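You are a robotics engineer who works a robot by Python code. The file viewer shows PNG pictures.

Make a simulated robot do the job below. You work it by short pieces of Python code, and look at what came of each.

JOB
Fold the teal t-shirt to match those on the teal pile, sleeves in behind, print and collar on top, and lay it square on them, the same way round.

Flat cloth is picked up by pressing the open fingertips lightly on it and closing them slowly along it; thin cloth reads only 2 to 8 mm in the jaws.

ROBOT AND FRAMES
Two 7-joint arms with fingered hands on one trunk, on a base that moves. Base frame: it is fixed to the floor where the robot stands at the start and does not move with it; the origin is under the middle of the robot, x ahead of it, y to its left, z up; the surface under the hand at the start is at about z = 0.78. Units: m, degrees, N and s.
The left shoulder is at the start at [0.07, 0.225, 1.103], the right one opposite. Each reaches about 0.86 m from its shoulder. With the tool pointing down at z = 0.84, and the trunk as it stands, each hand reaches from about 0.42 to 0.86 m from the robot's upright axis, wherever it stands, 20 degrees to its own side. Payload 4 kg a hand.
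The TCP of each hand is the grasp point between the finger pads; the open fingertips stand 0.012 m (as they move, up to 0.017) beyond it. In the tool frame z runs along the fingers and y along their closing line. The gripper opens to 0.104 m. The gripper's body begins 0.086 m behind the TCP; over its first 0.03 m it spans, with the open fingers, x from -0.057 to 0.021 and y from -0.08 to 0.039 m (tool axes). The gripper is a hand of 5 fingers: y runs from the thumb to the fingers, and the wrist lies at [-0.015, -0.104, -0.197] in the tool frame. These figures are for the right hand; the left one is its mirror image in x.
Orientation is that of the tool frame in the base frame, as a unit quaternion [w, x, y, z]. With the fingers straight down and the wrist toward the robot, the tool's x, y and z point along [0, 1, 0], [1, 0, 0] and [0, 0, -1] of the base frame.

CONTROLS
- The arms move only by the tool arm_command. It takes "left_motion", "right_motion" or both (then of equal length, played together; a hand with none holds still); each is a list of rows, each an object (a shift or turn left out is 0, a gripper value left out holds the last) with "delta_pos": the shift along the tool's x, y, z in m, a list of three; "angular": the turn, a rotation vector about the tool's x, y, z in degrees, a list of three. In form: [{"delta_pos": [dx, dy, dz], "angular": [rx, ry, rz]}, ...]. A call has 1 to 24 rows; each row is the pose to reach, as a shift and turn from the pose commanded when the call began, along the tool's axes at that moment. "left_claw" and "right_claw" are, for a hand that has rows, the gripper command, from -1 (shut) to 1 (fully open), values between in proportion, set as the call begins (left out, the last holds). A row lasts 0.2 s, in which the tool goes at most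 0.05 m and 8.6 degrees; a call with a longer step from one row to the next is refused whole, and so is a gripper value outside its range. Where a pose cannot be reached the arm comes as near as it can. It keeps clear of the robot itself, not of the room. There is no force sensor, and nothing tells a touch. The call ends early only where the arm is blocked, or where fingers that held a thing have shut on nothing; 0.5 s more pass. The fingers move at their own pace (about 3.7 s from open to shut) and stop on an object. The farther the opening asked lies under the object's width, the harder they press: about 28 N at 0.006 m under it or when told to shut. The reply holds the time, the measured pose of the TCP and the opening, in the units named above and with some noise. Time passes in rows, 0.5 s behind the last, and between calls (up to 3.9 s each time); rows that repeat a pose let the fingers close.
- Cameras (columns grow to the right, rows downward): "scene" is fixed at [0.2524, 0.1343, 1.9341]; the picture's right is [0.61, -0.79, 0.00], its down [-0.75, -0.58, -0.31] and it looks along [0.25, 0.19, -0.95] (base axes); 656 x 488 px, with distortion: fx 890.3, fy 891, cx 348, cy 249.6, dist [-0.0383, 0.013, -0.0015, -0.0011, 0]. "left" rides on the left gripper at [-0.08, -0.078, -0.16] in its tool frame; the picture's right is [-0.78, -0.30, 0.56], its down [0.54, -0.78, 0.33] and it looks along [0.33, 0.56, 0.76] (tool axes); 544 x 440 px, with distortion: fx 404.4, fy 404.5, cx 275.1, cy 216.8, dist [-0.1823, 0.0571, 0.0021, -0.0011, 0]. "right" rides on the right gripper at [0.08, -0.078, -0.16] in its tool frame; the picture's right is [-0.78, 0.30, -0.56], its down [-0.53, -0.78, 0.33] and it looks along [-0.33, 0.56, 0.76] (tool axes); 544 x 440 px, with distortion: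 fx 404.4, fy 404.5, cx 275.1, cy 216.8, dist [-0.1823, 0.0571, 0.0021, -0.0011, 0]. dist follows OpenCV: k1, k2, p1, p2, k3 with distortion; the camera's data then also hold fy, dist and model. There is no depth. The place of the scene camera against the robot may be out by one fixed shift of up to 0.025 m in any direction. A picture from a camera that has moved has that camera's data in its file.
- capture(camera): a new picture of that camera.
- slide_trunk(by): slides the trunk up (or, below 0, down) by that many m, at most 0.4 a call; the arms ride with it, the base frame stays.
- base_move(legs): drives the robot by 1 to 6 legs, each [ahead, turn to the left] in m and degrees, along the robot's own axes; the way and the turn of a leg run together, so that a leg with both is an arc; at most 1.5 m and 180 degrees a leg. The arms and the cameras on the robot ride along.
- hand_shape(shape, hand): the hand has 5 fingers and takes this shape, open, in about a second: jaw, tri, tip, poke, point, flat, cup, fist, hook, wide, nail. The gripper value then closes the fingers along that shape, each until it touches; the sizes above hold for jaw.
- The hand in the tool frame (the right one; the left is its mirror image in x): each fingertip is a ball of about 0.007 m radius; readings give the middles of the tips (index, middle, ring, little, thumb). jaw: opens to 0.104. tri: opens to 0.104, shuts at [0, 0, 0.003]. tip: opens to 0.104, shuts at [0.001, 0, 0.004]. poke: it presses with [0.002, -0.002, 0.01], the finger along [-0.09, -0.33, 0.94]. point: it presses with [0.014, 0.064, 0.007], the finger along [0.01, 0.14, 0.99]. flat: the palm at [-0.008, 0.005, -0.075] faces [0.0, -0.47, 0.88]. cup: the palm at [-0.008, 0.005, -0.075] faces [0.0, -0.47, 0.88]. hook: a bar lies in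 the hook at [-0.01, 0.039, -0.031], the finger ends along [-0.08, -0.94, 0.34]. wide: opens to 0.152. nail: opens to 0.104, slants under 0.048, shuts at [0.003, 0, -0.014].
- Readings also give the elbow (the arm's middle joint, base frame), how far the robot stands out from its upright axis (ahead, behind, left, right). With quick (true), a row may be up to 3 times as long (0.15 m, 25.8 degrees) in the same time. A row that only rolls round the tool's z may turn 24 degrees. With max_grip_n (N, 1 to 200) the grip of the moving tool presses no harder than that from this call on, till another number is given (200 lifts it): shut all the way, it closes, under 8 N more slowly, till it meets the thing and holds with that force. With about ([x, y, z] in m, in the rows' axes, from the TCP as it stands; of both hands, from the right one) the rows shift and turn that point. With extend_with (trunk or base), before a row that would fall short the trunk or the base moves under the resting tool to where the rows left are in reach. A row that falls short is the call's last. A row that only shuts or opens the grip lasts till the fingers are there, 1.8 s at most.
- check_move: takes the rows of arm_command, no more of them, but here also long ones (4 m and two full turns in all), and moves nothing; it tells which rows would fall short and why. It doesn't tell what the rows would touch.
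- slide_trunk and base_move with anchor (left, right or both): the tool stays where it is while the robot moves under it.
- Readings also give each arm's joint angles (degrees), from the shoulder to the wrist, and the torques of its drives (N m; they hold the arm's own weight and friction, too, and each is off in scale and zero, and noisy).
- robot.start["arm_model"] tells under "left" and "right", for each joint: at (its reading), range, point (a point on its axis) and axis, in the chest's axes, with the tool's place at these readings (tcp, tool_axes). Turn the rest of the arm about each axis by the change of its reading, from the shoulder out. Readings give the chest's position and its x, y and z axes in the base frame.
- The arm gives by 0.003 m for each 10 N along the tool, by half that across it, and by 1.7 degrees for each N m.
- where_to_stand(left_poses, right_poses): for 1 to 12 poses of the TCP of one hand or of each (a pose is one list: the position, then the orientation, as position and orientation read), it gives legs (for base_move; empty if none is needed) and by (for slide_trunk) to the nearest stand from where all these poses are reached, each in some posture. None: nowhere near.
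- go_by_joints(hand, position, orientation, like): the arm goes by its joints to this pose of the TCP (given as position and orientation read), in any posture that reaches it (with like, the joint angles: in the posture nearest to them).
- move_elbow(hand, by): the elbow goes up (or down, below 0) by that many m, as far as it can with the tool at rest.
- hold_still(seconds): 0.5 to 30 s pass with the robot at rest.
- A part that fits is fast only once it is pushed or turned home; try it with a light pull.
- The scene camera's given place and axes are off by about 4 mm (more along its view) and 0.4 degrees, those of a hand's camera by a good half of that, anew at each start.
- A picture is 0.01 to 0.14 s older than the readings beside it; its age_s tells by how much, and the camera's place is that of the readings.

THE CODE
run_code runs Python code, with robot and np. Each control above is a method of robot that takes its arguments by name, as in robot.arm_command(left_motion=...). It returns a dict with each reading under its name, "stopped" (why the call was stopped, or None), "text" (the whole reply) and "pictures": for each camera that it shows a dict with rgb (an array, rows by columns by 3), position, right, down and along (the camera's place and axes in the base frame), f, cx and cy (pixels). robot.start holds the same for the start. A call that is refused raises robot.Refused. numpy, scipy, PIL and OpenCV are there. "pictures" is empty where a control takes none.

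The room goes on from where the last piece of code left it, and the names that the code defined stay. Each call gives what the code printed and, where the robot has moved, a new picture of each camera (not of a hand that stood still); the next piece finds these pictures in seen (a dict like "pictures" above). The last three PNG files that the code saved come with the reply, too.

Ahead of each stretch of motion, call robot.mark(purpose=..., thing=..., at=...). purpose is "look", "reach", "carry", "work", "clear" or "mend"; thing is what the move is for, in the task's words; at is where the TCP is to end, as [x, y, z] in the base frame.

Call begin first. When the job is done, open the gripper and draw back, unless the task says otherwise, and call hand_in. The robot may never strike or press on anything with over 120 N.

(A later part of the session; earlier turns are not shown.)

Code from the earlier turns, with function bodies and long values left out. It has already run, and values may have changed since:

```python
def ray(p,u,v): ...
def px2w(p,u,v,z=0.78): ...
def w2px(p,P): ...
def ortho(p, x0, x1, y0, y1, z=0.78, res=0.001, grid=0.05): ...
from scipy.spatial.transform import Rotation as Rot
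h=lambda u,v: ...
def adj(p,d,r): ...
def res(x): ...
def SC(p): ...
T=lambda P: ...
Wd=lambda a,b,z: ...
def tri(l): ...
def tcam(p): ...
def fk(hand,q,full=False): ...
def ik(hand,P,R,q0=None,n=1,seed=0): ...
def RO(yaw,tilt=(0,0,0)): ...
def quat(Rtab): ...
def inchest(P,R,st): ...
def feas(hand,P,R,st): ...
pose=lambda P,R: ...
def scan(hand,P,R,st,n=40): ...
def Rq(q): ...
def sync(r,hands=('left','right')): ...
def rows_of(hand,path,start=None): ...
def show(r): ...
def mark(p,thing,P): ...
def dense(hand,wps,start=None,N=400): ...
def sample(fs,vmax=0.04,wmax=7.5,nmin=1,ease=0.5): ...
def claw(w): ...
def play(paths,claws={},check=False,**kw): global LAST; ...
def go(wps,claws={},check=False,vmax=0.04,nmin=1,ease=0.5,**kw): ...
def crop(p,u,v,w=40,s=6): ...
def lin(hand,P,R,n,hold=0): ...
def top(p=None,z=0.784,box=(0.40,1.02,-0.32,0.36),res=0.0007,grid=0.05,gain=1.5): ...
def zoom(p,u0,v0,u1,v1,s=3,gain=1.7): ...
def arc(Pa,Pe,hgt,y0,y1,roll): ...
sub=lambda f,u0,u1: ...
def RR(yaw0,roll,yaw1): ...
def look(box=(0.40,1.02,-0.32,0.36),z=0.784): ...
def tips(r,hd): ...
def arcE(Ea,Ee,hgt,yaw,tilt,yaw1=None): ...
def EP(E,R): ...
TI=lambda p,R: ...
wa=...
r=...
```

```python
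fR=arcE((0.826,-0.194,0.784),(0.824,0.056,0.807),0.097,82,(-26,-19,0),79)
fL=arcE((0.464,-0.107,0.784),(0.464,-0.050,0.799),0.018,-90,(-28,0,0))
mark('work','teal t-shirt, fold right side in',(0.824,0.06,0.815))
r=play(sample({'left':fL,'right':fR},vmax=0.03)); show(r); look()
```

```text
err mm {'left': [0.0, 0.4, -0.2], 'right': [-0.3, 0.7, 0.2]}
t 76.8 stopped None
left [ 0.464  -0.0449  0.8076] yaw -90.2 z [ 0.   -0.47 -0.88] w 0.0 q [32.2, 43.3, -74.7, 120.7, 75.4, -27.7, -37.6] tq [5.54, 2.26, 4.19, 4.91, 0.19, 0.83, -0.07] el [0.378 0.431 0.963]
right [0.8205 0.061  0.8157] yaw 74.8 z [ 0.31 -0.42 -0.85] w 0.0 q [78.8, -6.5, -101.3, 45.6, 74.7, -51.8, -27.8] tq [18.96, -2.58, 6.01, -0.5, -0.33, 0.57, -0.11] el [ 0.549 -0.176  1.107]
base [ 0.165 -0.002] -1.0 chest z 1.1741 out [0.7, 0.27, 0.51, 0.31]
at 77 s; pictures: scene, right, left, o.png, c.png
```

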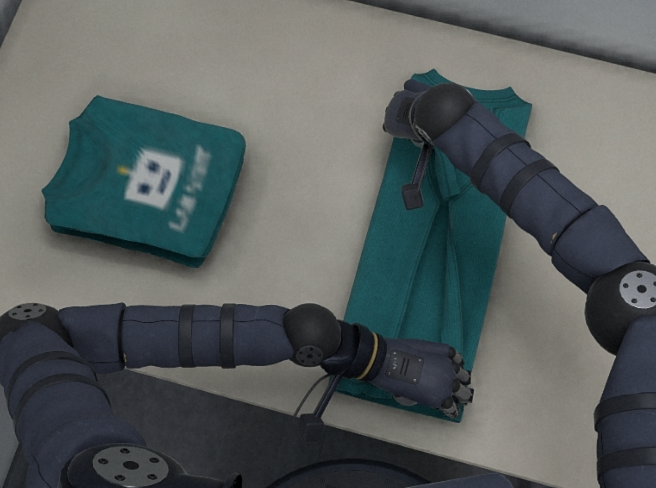

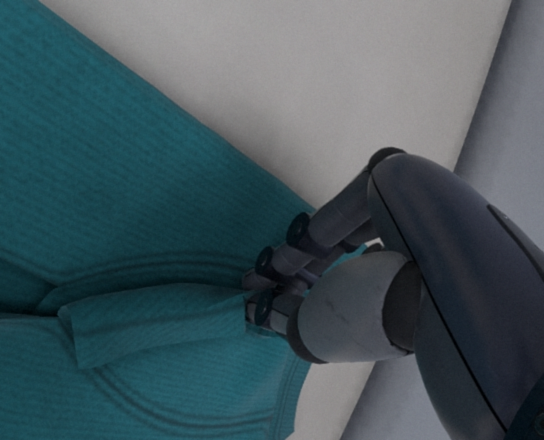

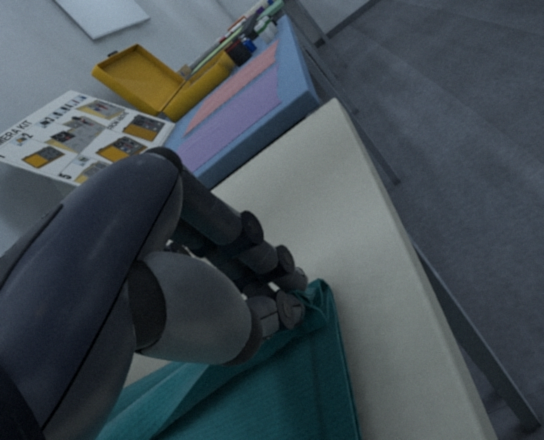

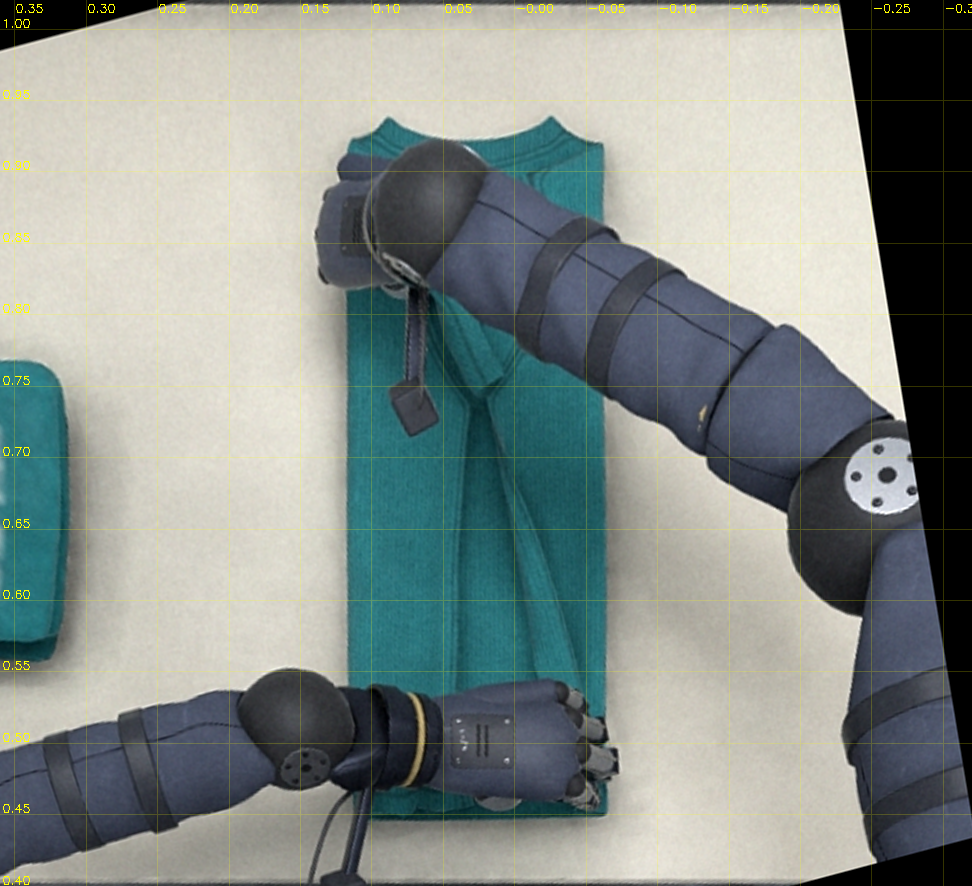

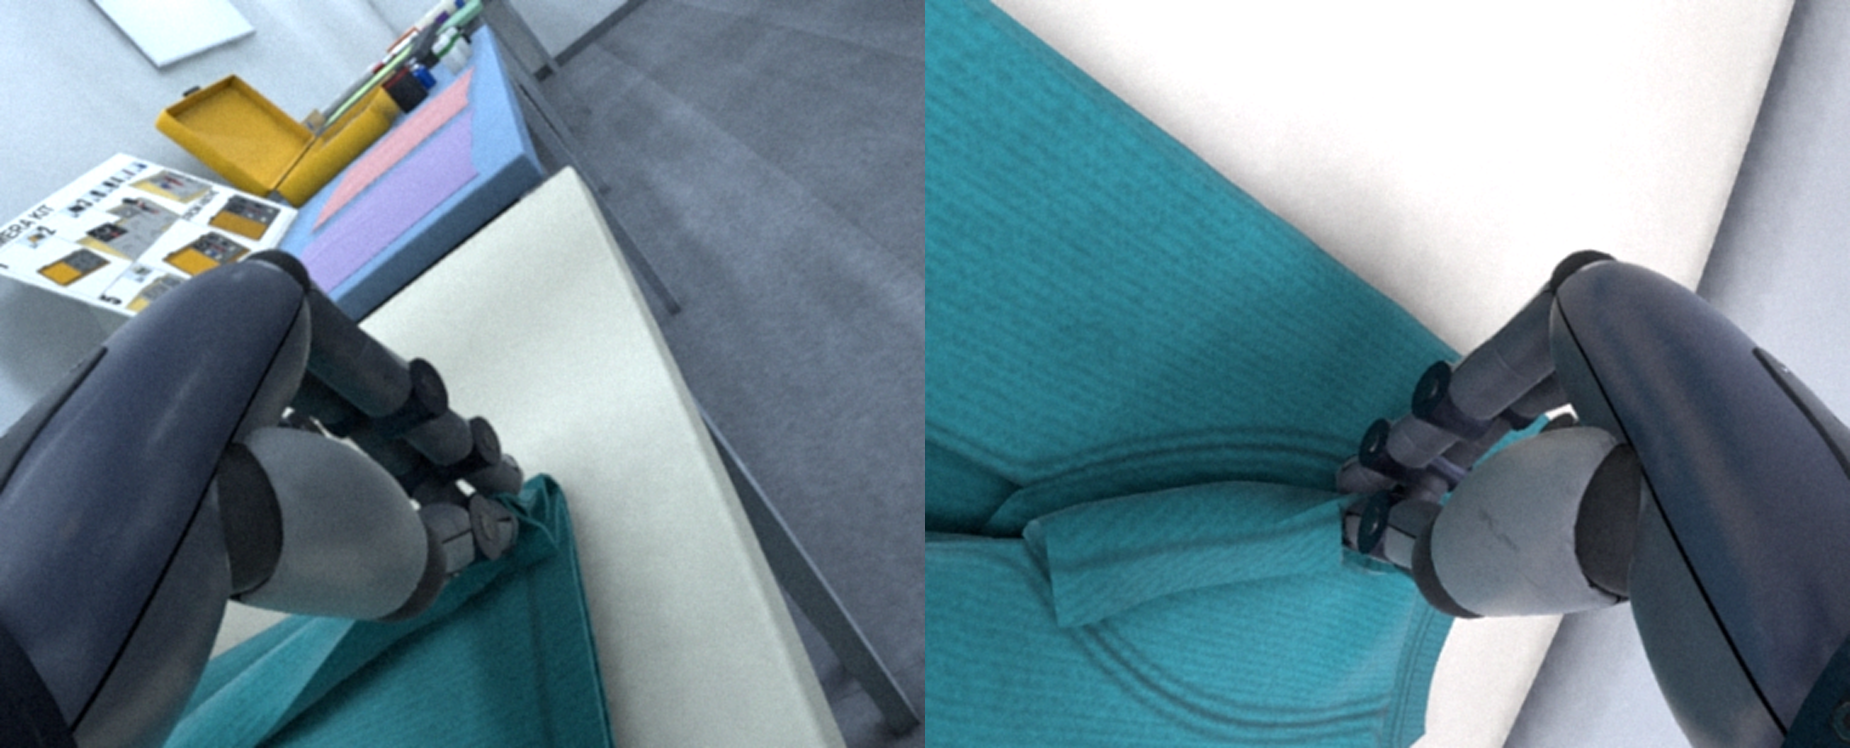

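```python
mark('clear','teal t-shirt, right side',(0.82,0.125,0.805))
th=np.array([0.0,-0.022,0.003]); TT=lambda p,R:(np.array(p,float)-R@th,R)
pl=lin('left',(0.464,-0.036,0.808),RO(-90,(-20,0,0)),5); pr=lin('right',*TT((0.823,0.044,0.804),RO(79,(-4,-17,0))),5)
fl=dense('left',[((0.464,0.012,0.8025),RO(-90,(-6,0,0)))],start=pl[-1]); fr=dense('right',[TT((0.823,0.06,0.799),RO(79,(3,-17,0))),TT((0.822,0.108,0.798),RO(77,(5,-18,0)))],start=pr[-1])
pl+=[fl((i+1)/5) for i in range(5)]; pr+=[fr((i+1)/5) for i in range(5)]
c=play({'left':pl,'right':pr},check=True)
if 'short' not in c['text']:
    r=play({'left':pl,'right':pr},{'left':claw(0.03),'right':claw(0.03)}); show(r); look()
```

```text
every row is in reach
left fingertips at the last pose, as now bent (base frame): [[0.42, 0.179, 0.798], [0.437, 0.187, 0.798], [0.451, 0.196, 0.802], [0.465, 0.201, 0.815], [0.423, 0.192, 0.799]]
right fingertips at the last pose, as now bent (base frame): [[0.71, 0.434, 0.798], [0.726, 0.436, 0.804], [0.743, 0.434, 0.812], [0.754, 0.435, 0.828], [0.718, 0.425, 0.8]]
err mm {'left': [-0.0, -0.1, 0.2], 'right': [-0.0, -0.0, 0.1]}
t 79.5 stopped None
left [0.464  0.0119 0.8027] yaw -90.1 z [ 0.   -0.1  -0.99] w 0.0296 q [38.0, 44.4, -73.8, 127.9, 58.9, -51.9, -15.8] tq [6.07, 2.68, 4.48, 4.54, -0.02, 0.75, -0.02] el [0.397 0.437 0.981]
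right [0.8255 0.129  0.8043] yaw 78.3 z [ 0.31  0.08 -0.95] w 0.0296 q [67.2, -3.1, -83.4, 42.6, 89.4, -33.0, -49.8] tq [18.63, -3.52, 6.04, 2.67, 0.19, 0.93, -0.1] el [ 0.533 -0.195  1.049]
base [ 0.165 -0.002] -1.0 chest z 1.174 out [0.71, 0.27, 0.51, 0.31]
at 80 s; pictures: scene, right, left, o.png, c.png
```

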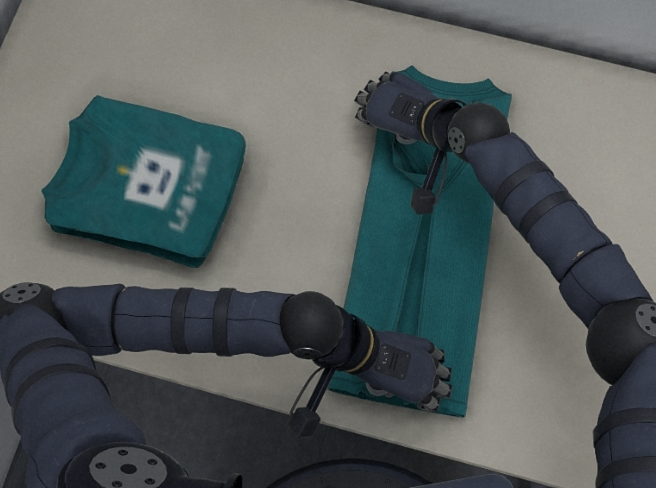

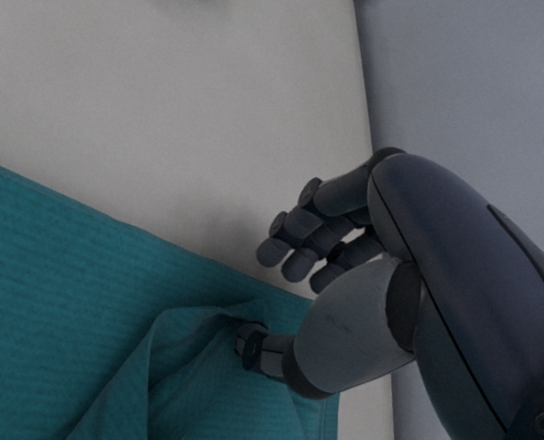

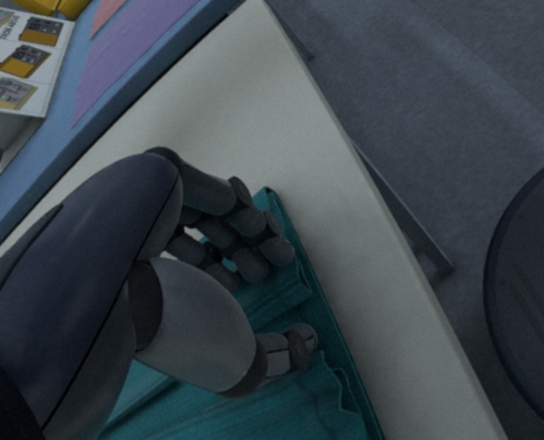

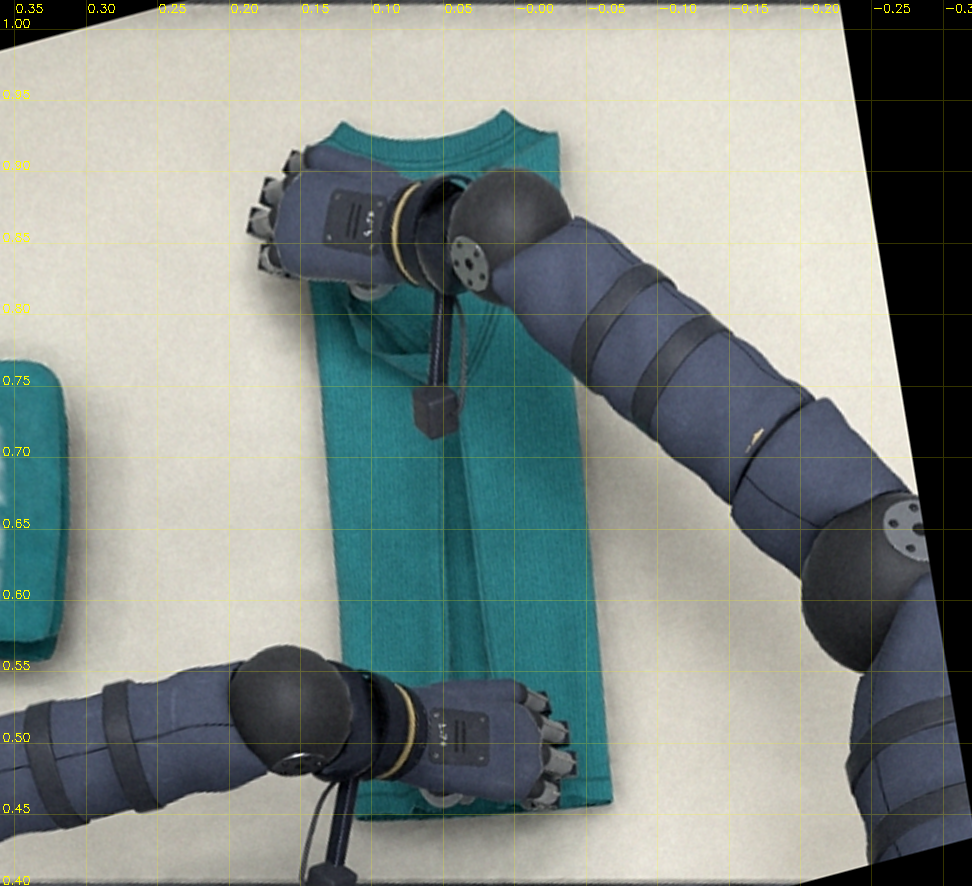

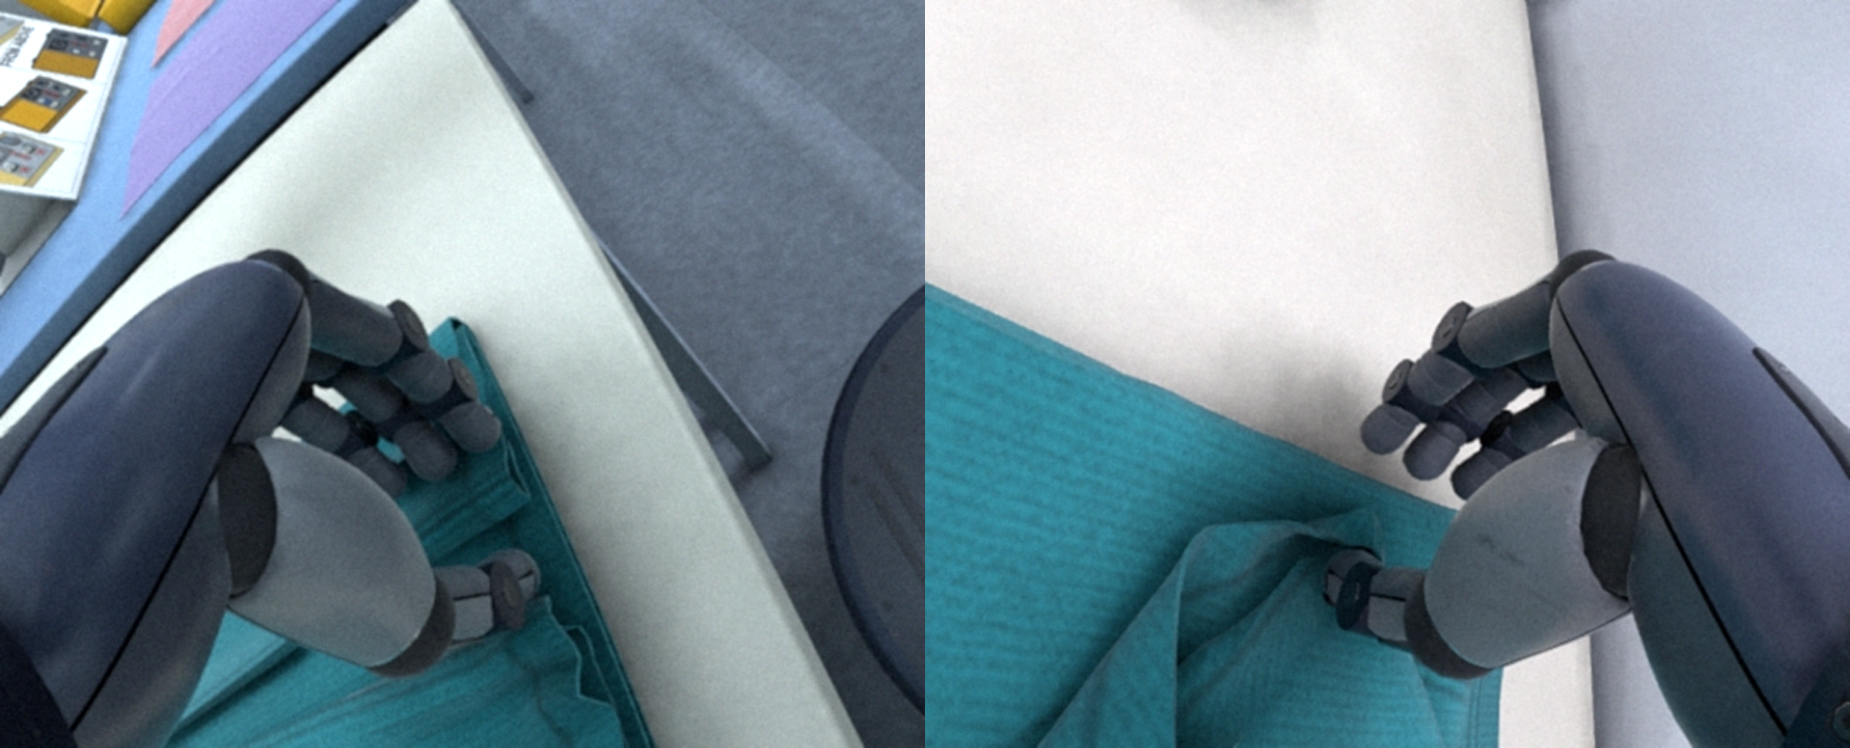

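```python
mark('clear','teal t-shirt',(0.79,0.09,0.85))
r=go({'left':[((0.468,0.03,0.84),RO(-80)),((0.472,0.06,0.85),RO(-60))],'right':[((0.823,0.125,0.835),RO(77,(3,-16,0))),((0.80,0.11,0.86),RO(70,(0,-10,0)))]}); show(r); look()
```

```text
err mm {'left': [0.2, 0.3, -0.2], 'right': [0.4, 0.2, -0.1]}
t 81.8 stopped None
left [0.4722 0.0603 0.8498] yaw -60.0 z [-0. -0. -1.] w 0.0296 q [34.0, 49.3, -65.2, 142.8, 38.7, -68.6, 22.9] tq [5.89, 2.93, 3.8, 3.87, -0.54, 0.65, -0.14] el [0.374 0.458 0.988]
right [0.8004 0.1102 0.8599] yaw 70.5 z [ 0.18 -0.   -0.98] w 0.0304 q [76.3, 3.1, -89.4, 57.7, 82.8, -41.5, -21.1] tq [19.05, -3.41, 8.96, 0.95, 0.16, 0.72, -0.18] el [ 0.551 -0.231  1.095]
base [ 0.165 -0.002] -1.0 chest z 1.1733 out [0.7, 0.27, 0.54, 0.31]
at 82 s; pictures: scene, right, left, o.png, c.png
```

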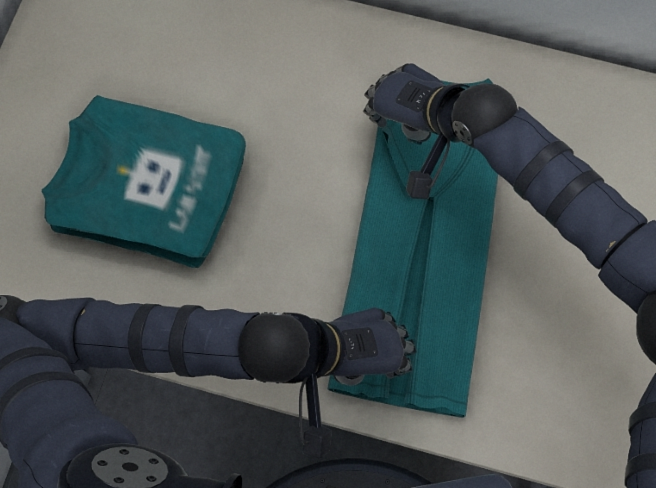

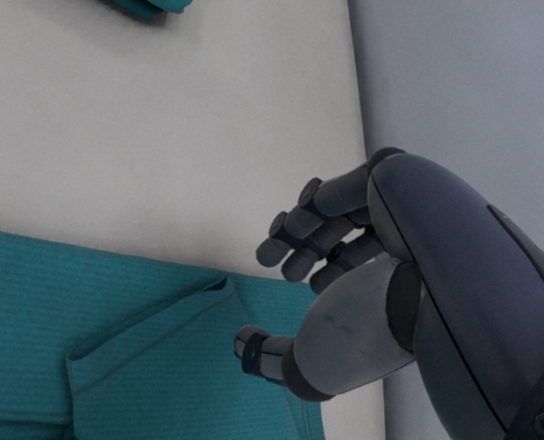

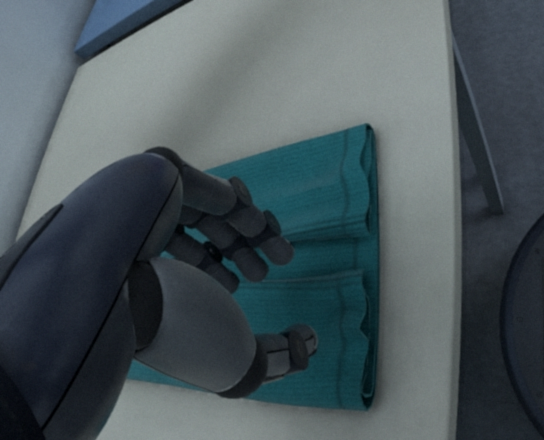

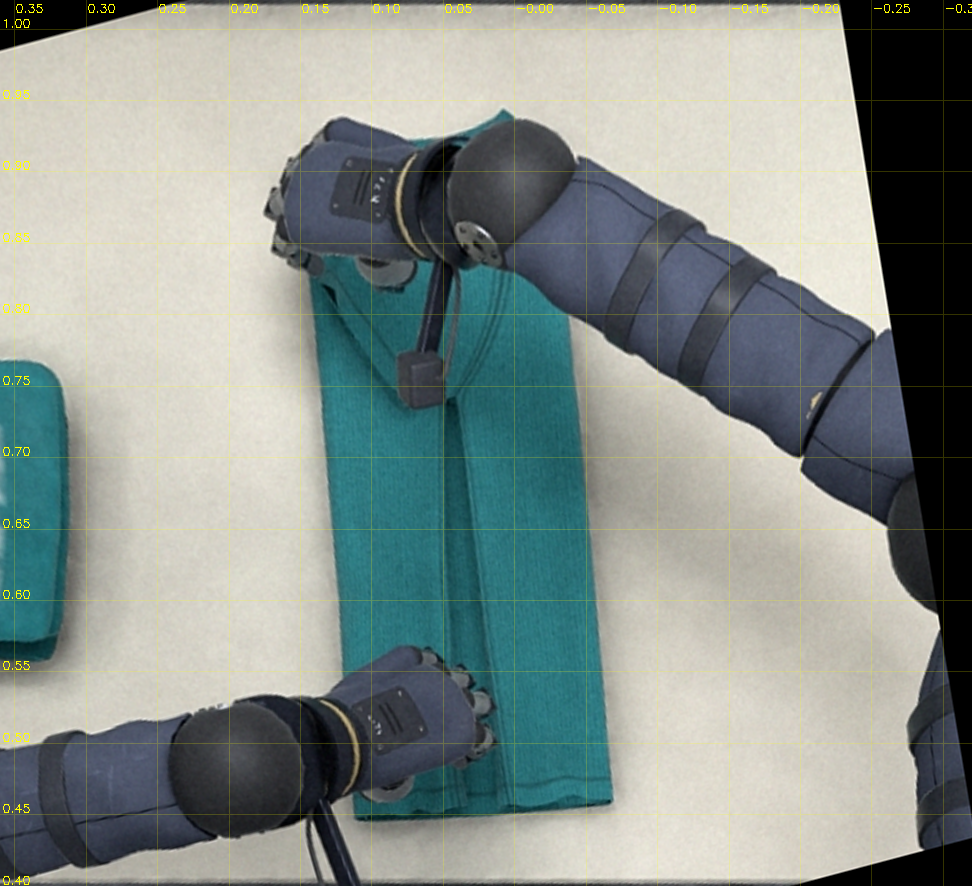

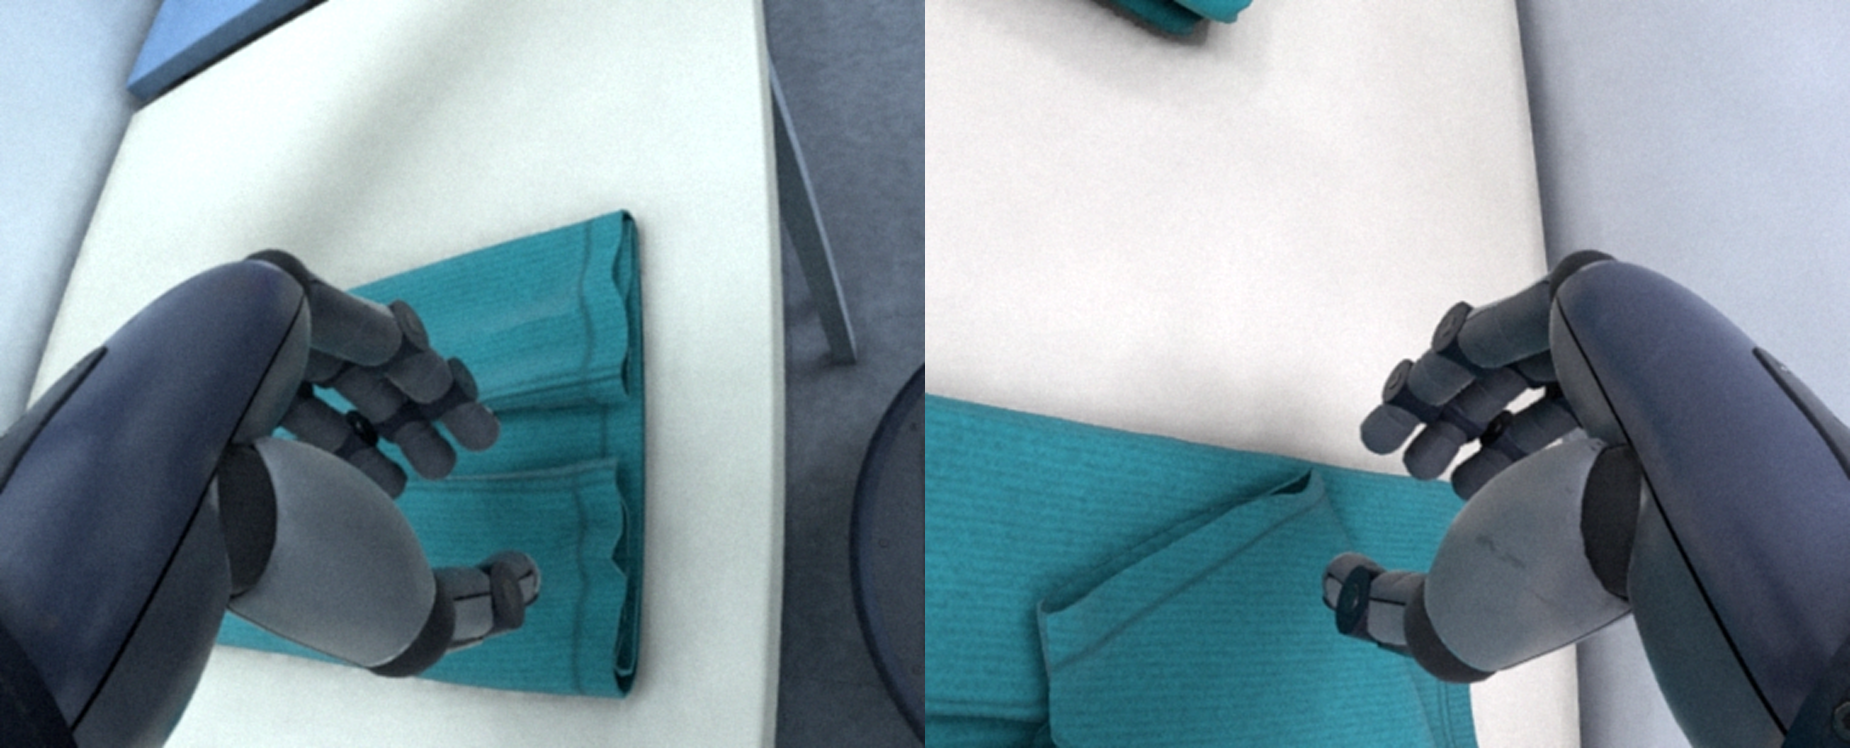

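```python
pl_=seen['left']
print('hem corners',[T(px2w(pl_,u,v,0.786)).round(4) for u,v in [(371,124),(371,409),(378,265),(364,232),(363,270)]])
mark('reach','teal t-shirt, hem',(0.482,0.09,0.80))
r=robot.base_move(legs=[[-0.09,0]],anchor='left'); show(r); sync(r)
HD=4.0
def PK(u,n,z,c=(0.4515,0.022),hd=HD):
    t=np.radians(hd); return np.array([c[0]+u*np.cos(t)-n*np.sin(t),c[1]+u*np.sin(t)+n*np.cos(t),z])
def RH(side,yaw,out,pitch=0,hd=HD):
    # side +1 left, -1 right; yaw inward; out = lean outward; pitch>0 = fingers toward the robot
    R=RO(0,(-side*out,0,0)); R=Rot.from_euler('z',-side*yaw,degrees=True).as_matrix()@R
    return Rot.from_euler('z',hd,degrees=True).as_matrix()@Rot.from_euler('y',pitch,degrees=True).as_matrix()@R
for yaw,out in [(15,6),(20,6),(25,6)]:
    w2={}
    for hd,s in (('left',1),('right',-1)):
        w2[hd]=[(PK(0.06,s*0.075,0.85),RH(s,yaw+10,out)),(PK(0.033,s*0.066,0.795),RH(s,yaw,out)),(PK(0.052,s*0.062,0.795),RH(s,yaw,out)),(PK(0.02,s*0.062,0.92),RH(s,yaw,out)),(PK(0.02,s*0.062,1.04),RH(s,yaw,out)),(PK(0.16,s*0.062,0.97),RH(s,yaw,out,8)),(PK(0.28,s*0.062,0.82),RH(s,yaw,out,18)),(PK(0.33,s*0.062,0.82),RH(s,yaw,out,5))]
    print(yaw,out); c=play(w2,check=True)
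```

```text
hem corners [array([ 0.4579, -0.0687,  0.786 ]), array([0.4454, 0.1114, 0.786 ]), array([0.448 , 0.0306, 0.786 ]), array([0.4585, 0.0095, 0.786 ]), array([0.4574, 0.0335, 0.786 ])]
t 84.5 stopped None
left [0.4734 0.0599 0.85  ] yaw -60.1 z [-0. -0. -1.] w 0.0296 q [42.8, 45.7, -63.1, 127.3, 51.5, -64.2, 12.8] tq [7.83, 2.15, 5.14, 3.03, -0.31, 0.84, -0.13] el [0.323 0.444 1.001]
right [0.7115 0.1111 0.8599] yaw 70.5 z [ 0.17 -0.   -0.98] w 0.0304 q [76.3, 3.3, -89.4, 57.9, 82.8, -41.6, -21.1] tq [19.26, -3.2, 7.97, 1.21, 0.08, 0.8, -0.12] el [ 0.462 -0.231  1.095]
base [ 0.073 -0.003] -0.8 chest z 1.1728 out [0.69, 0.27, 0.52, 0.31]
15 6
every row is in reach
left fingertips at the last pose, as now bent (base frame): [[0.702, 0.389, 0.815], [0.698, 0.405, 0.813], [0.695, 0.423, 0.815], [0.695, 0.439, 0.824], [0.657, 0.386, 0.819]]
right fingertips at the last pose, as now bent (base frame): [[0.746, 0.299, 0.815], [0.757, 0.286, 0.813], [0.768, 0.274, 0.815], [0.782, 0.263, 0.824], [0.717, 0.264, 0.819]]
20 6
every row is in reach
left fingertips at the last pose, as now bent (base frame): [[0.701, 0.387, 0.815], [0.699, 0.404, 0.813], [0.698, 0.421, 0.814], [0.699, 0.438, 0.824], [0.656, 0.388, 0.819]]
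right fingertips at the last pose, as now bent (base frame): [[0.744, 0.3, 0.815], [0.756, 0.288, 0.813], [0.768, 0.277, 0.815], [0.783, 0.267, 0.824], [0.718, 0.263, 0.819]]
25 6
every row is in reach
left fingertips at the last pose, as now bent (base frame): [[0.701, 0.385, 0.815], [0.701, 0.402, 0.813], [0.7, 0.419, 0.814], [0.703, 0.436, 0.824], [0.656, 0.39, 0.819]]
right fingertips at the last pose, as now bent (base frame): [[0.742, 0.301, 0.815], [0.755, 0.29, 0.813], [0.768, 0.28, 0.815], [0.784, 0.272, 0.824], [0.72, 0.261, 0.819]]
at 84 s; pictures: scene, right
```

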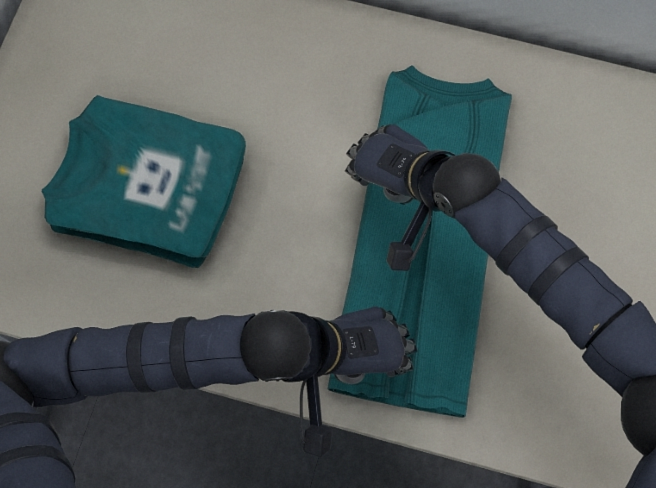

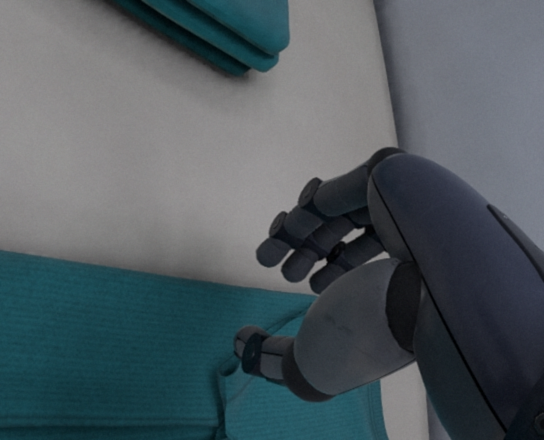

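```python
HL=lambda p=0,hd=HD:RH(1,18,7,p,hd); HR=lambda p=0,hd=HD:RH(-1,18,7,p,hd)
w={'left':[(PK(0.036,0.072,0.845),RH(1,30,5)),(PK(0.035,0.065,0.815),HL())],'right':[(PK(0.15,-0.03,0.875),RH(-1,45,3)),(PK(0.05,-0.068,0.85),RH(-1,25,6)),(PK(0.035,-0.065,0.815),HR())]}
r=go(w,{'left':claw(0.042),'right':claw(0.042)}); show(r); look(); print(tips(r,'left'),tips(r,'right'))
```

```text
err mm {'left': [-0.1, 0.3, 0.2], 'right': [0.3, 0.2, -0.8]}
t 87.2 stopped None
left [0.4818 0.0896 0.8152] yaw -14.1 z [-0.03 -0.12 -0.99] w 0.0402 q [26.7, 43.4, -57.1, 131.3, 19.8, -76.7, 58.5] tq [6.37, 3.06, 4.27, 4.59, -0.83, 0.5, -0.14] el [0.273 0.436 0.953]
right [ 0.4913 -0.0402  0.8142] yaw 22.0 z [-0.05  0.11 -0.99] w 0.0406 q [60.3, 38.9, -92.1, 124.5, 26.2, -66.5, 74.6] tq [12.79, -0.49, 7.62, 3.23, -0.82, 0.3, -0.09] el [ 0.372 -0.422  1.039]
base [ 0.073 -0.003] -0.8 chest z 1.1728 out [0.49, 0.27, 0.52, 0.48]
[[0.507 0.076 0.812]
 [0.512 0.093 0.808]
 [0.515 0.109 0.812]
 [0.522 0.126 0.821]
 [0.454 0.097 0.812]] [[ 0.515 -0.024  0.811]
 [ 0.52  -0.04   0.809]
 [ 0.528 -0.055  0.81 ]
 [ 0.537 -0.07   0.821]
 [ 0.465 -0.05   0.811]]
at 87 s; pictures: scene, right, left, o.png, c.png
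```

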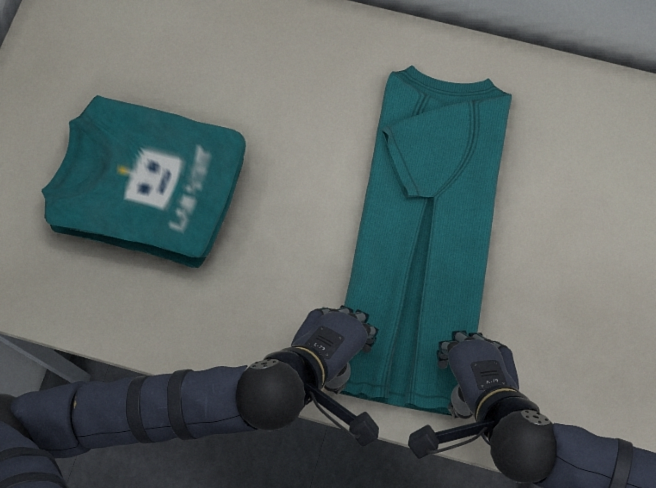

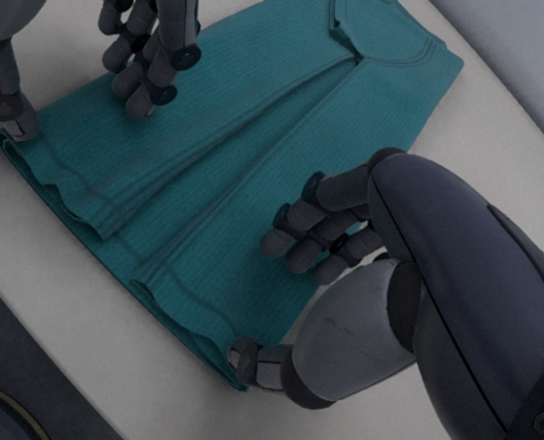

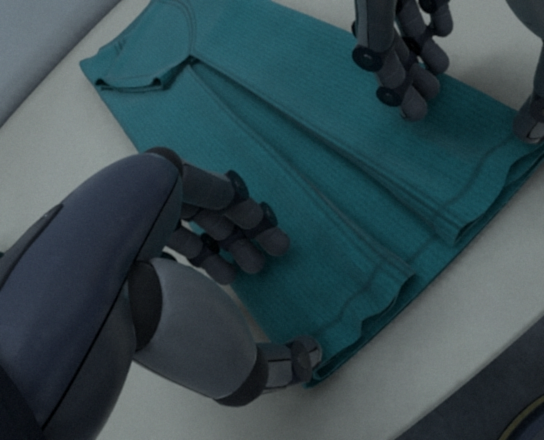

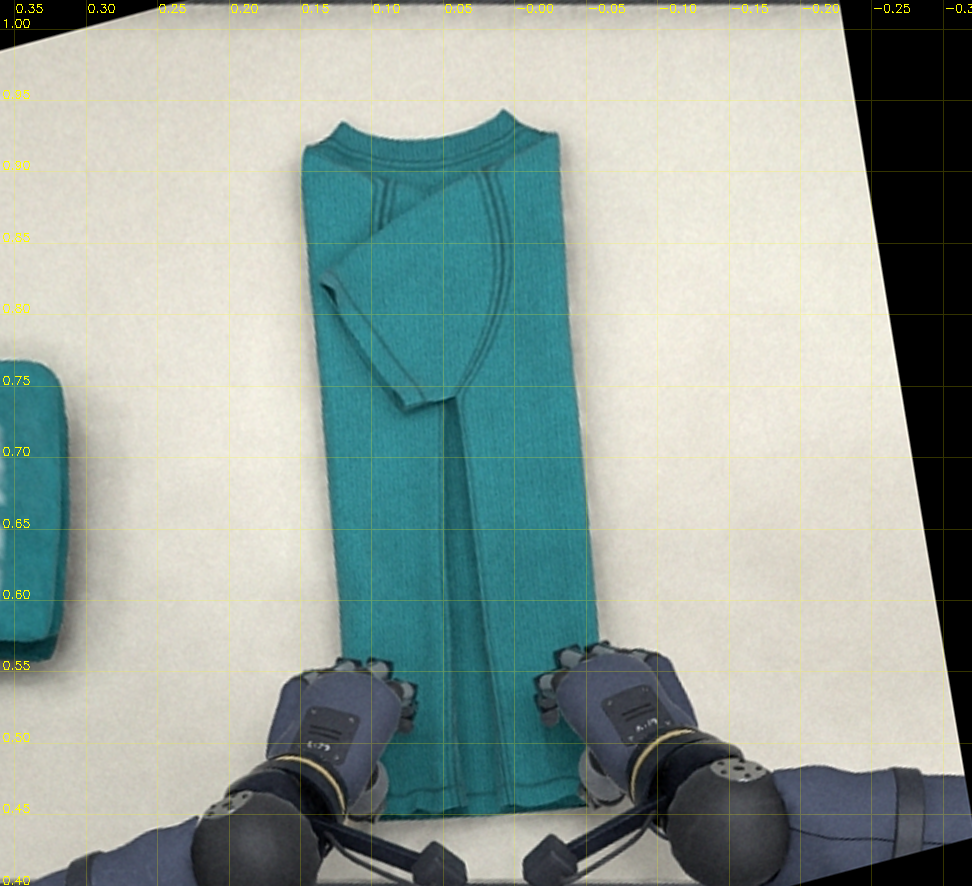

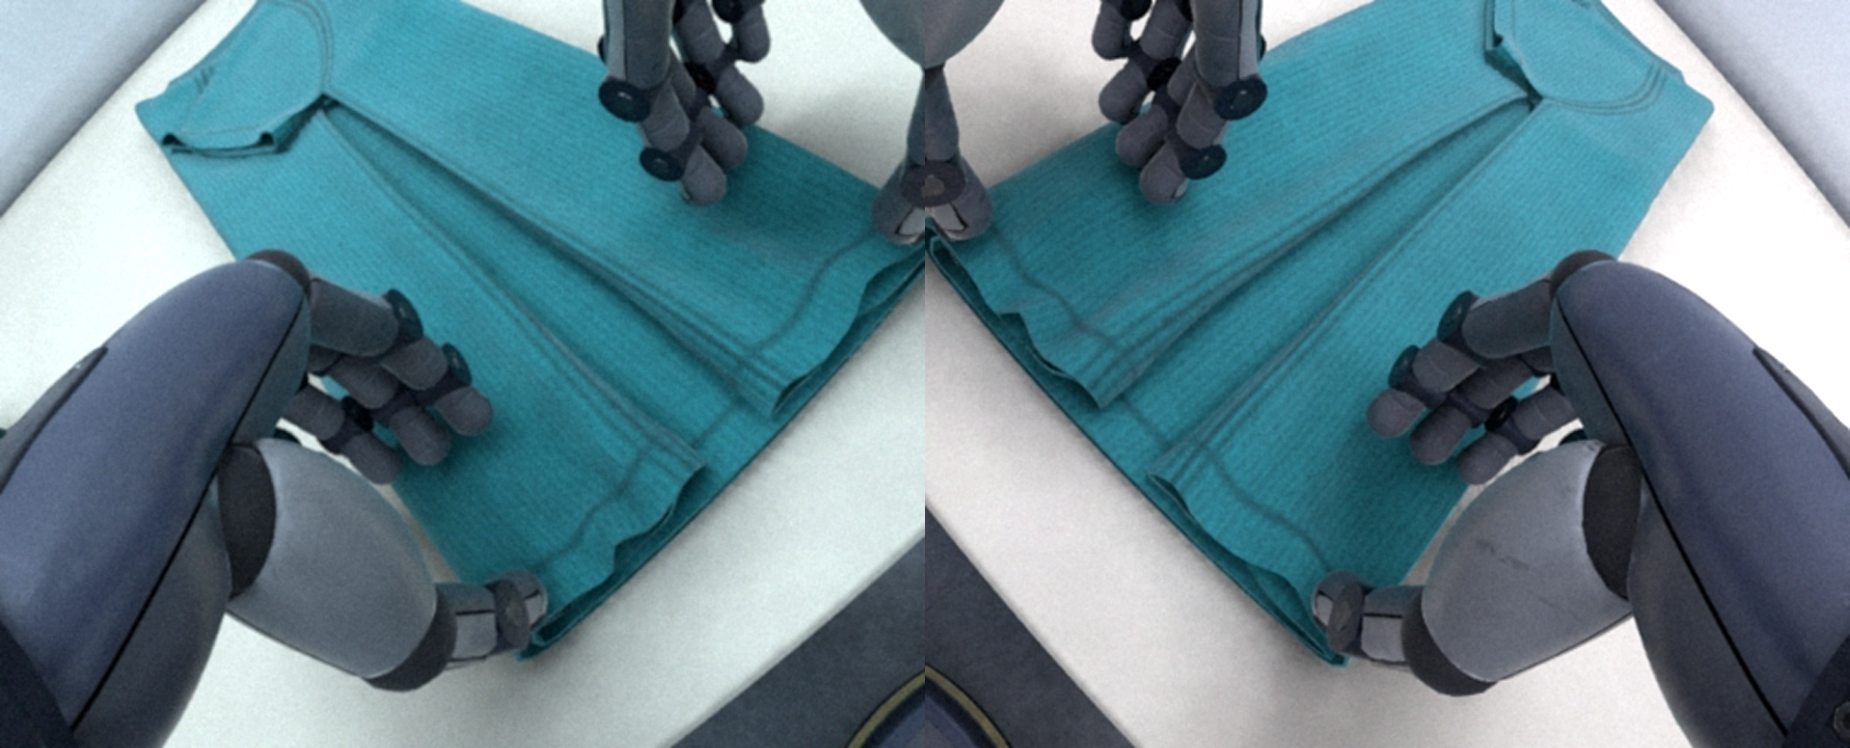

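```python
r=go({'left':[(PK(0.035,0.065,0.7935),HL(-3))],'right':[(PK(0.035,-0.065,0.7935),HR(-3))]},nmin=3,ease=0.9); print(tips(r,'left'),tips(r,'right'))
mark('work','teal t-shirt, pinch hem',PK(0.055,0.064,0.794))
r=play({'left':lin('left',PK(0.054,0.064,0.7932),HL(-2),8,1),'right':lin('right',PK(0.054,-0.064,0.7932),HR(-2),8,1)},{'left':-1,'right':-1}); show(r); look()
```

```text
err mm {'left': [0.1, -0.4, 2.8], 'right': [-0.1, 0.4, 2.7]}
[[0.507 0.075 0.794]
 [0.512 0.093 0.791]
 [0.516 0.108 0.795]
 [0.522 0.125 0.805]
 [0.454 0.097 0.792]] [[ 0.514 -0.024  0.794]
 [ 0.52  -0.039  0.793]
 [ 0.528 -0.055  0.794]
 [ 0.536 -0.069  0.806]
 [ 0.464 -0.05   0.792]]
err mm {'left': [-0.7, -1.1, 3.4], 'right': [-0.4, 0.3, 3.2]}
t 90.5 stopped None
left [0.5002 0.0885 0.7966] yaw -13.9 z [ 0.01 -0.12 -0.99] w 0.0 q [26.5, 42.5, -58.8, 126.6, 16.0, -72.0, 58.4] tq [4.55, 4.95, 3.07, 1.85, -0.77, -0.13, -0.18] el [0.274 0.432 0.95 ]
right [ 0.5094 -0.0378  0.7964] yaw 22.3 z [-0.01  0.12 -0.99] w 0.0 q [59.3, 37.9, -93.6, 119.9, 22.2, -62.3, 74.6] tq [10.96, 1.82, 6.04, 1.83, -0.56, -0.02, -0.24] el [ 0.372 -0.418  1.033]
base [ 0.073 -0.003] -0.8 chest z 1.1735 out [0.48, 0.27, 0.51, 0.48]
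at 91 s; pictures: scene, right, left, o.png, c.png
```

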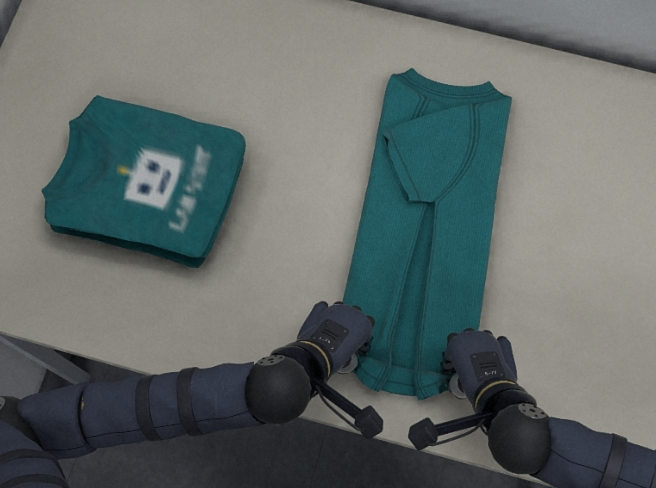

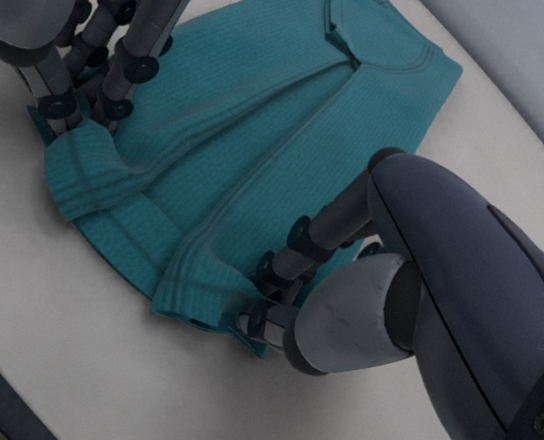

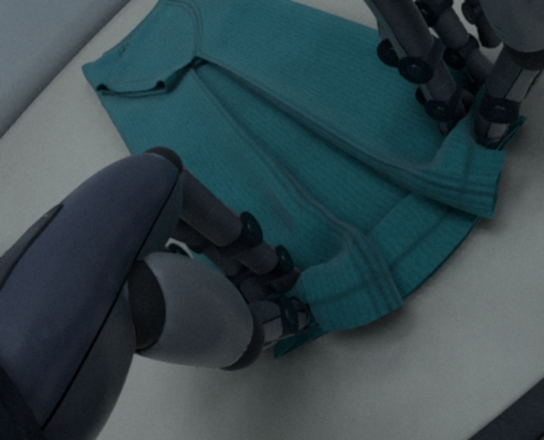

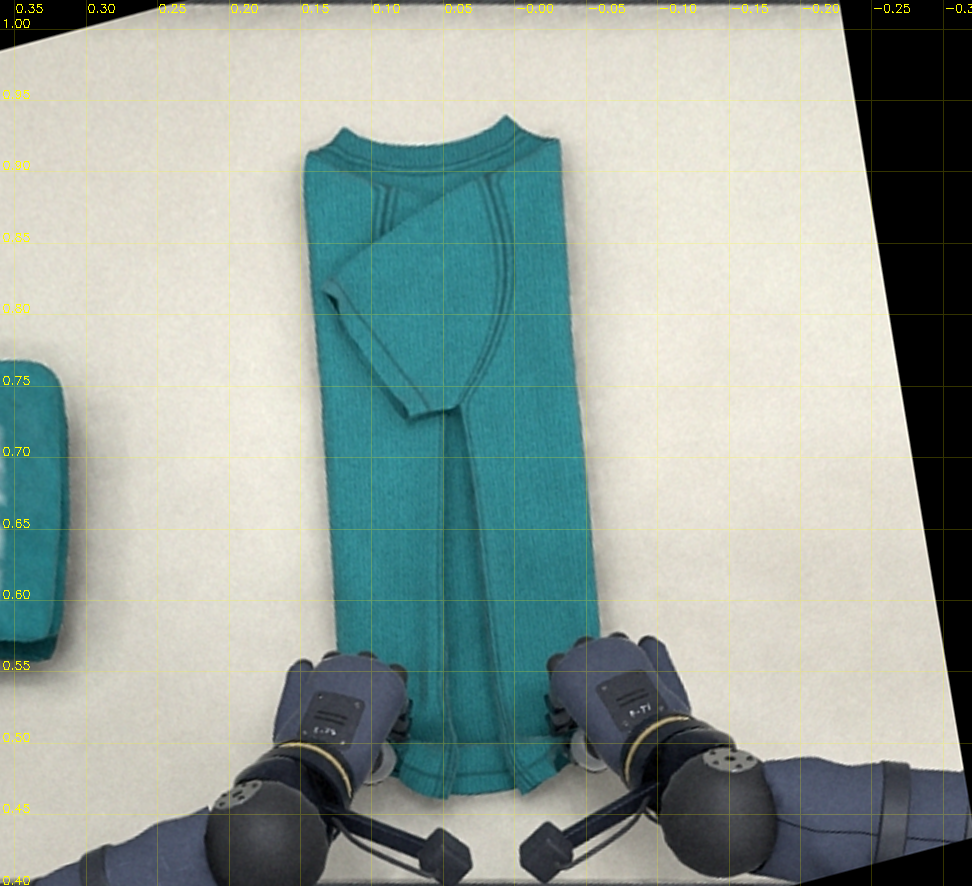

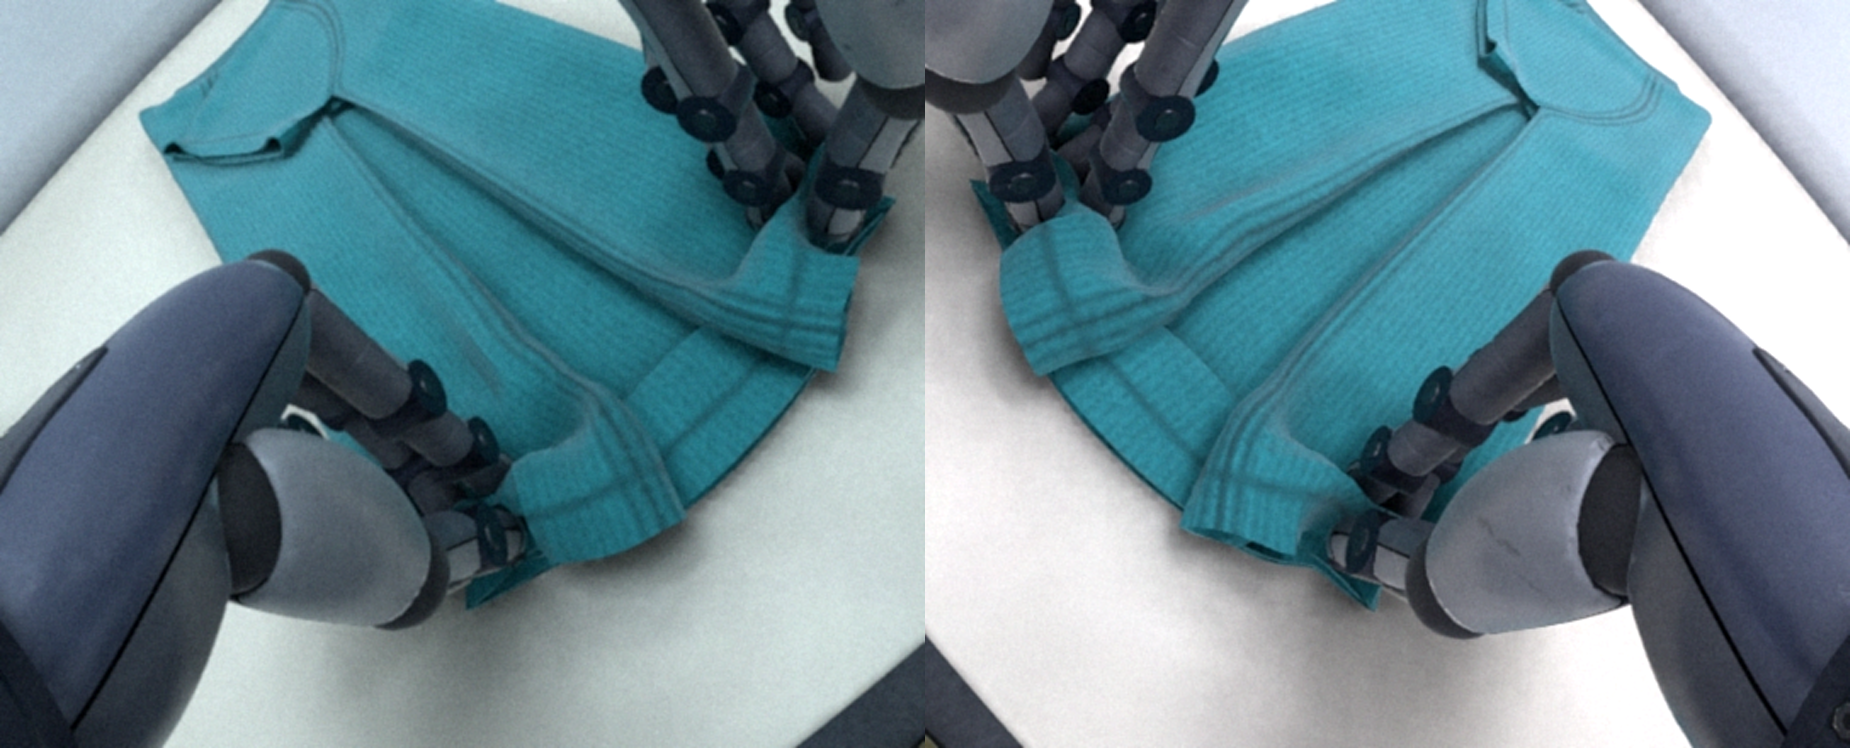

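```python
w={hd:[(PK(0.035,s*0.065,0.84),H(-4)),(PK(0.005,s*0.066,0.92),H(-4)),(PK(0.0,s*0.066,1.01),H(0))] for hd,s,H in (('left',1,HL),('right',-1,HR))}
c=go(w,check=True)
if 'short' not in c['text']:
    mark('work','teal t-shirt, fold hem up to the shoulders',PK(0.28,0.066,0.82))
    r=go(w,vmax=0.025); show(r); look()
```

```text
left hand would fall short: row 4, 5, 6, 7, 8 (row 4: joint 4 at its end (1 is at the shoulder); short by 0.005 m and 0.0 degrees; the last pose is in reach with the trunk moved by -0.1 m; with extend_with the robot looks for a place from which the rows are in reach)
left fingertips at the last pose, as now bent (base frame): [[0.387, 0.243, 1.006], [0.385, 0.26, 1.005], [0.377, 0.277, 1.006], [0.377, 0.292, 1.017], [0.371, 0.246, 1.006]]
right fingertips at the last pose, as now bent (base frame): [[0.437, 0.138, 1.007], [0.446, 0.129, 1.004], [0.458, 0.112, 1.007], [0.471, 0.101, 1.016], [0.428, 0.124, 1.006]]
at 91 s; pictures: scene
```

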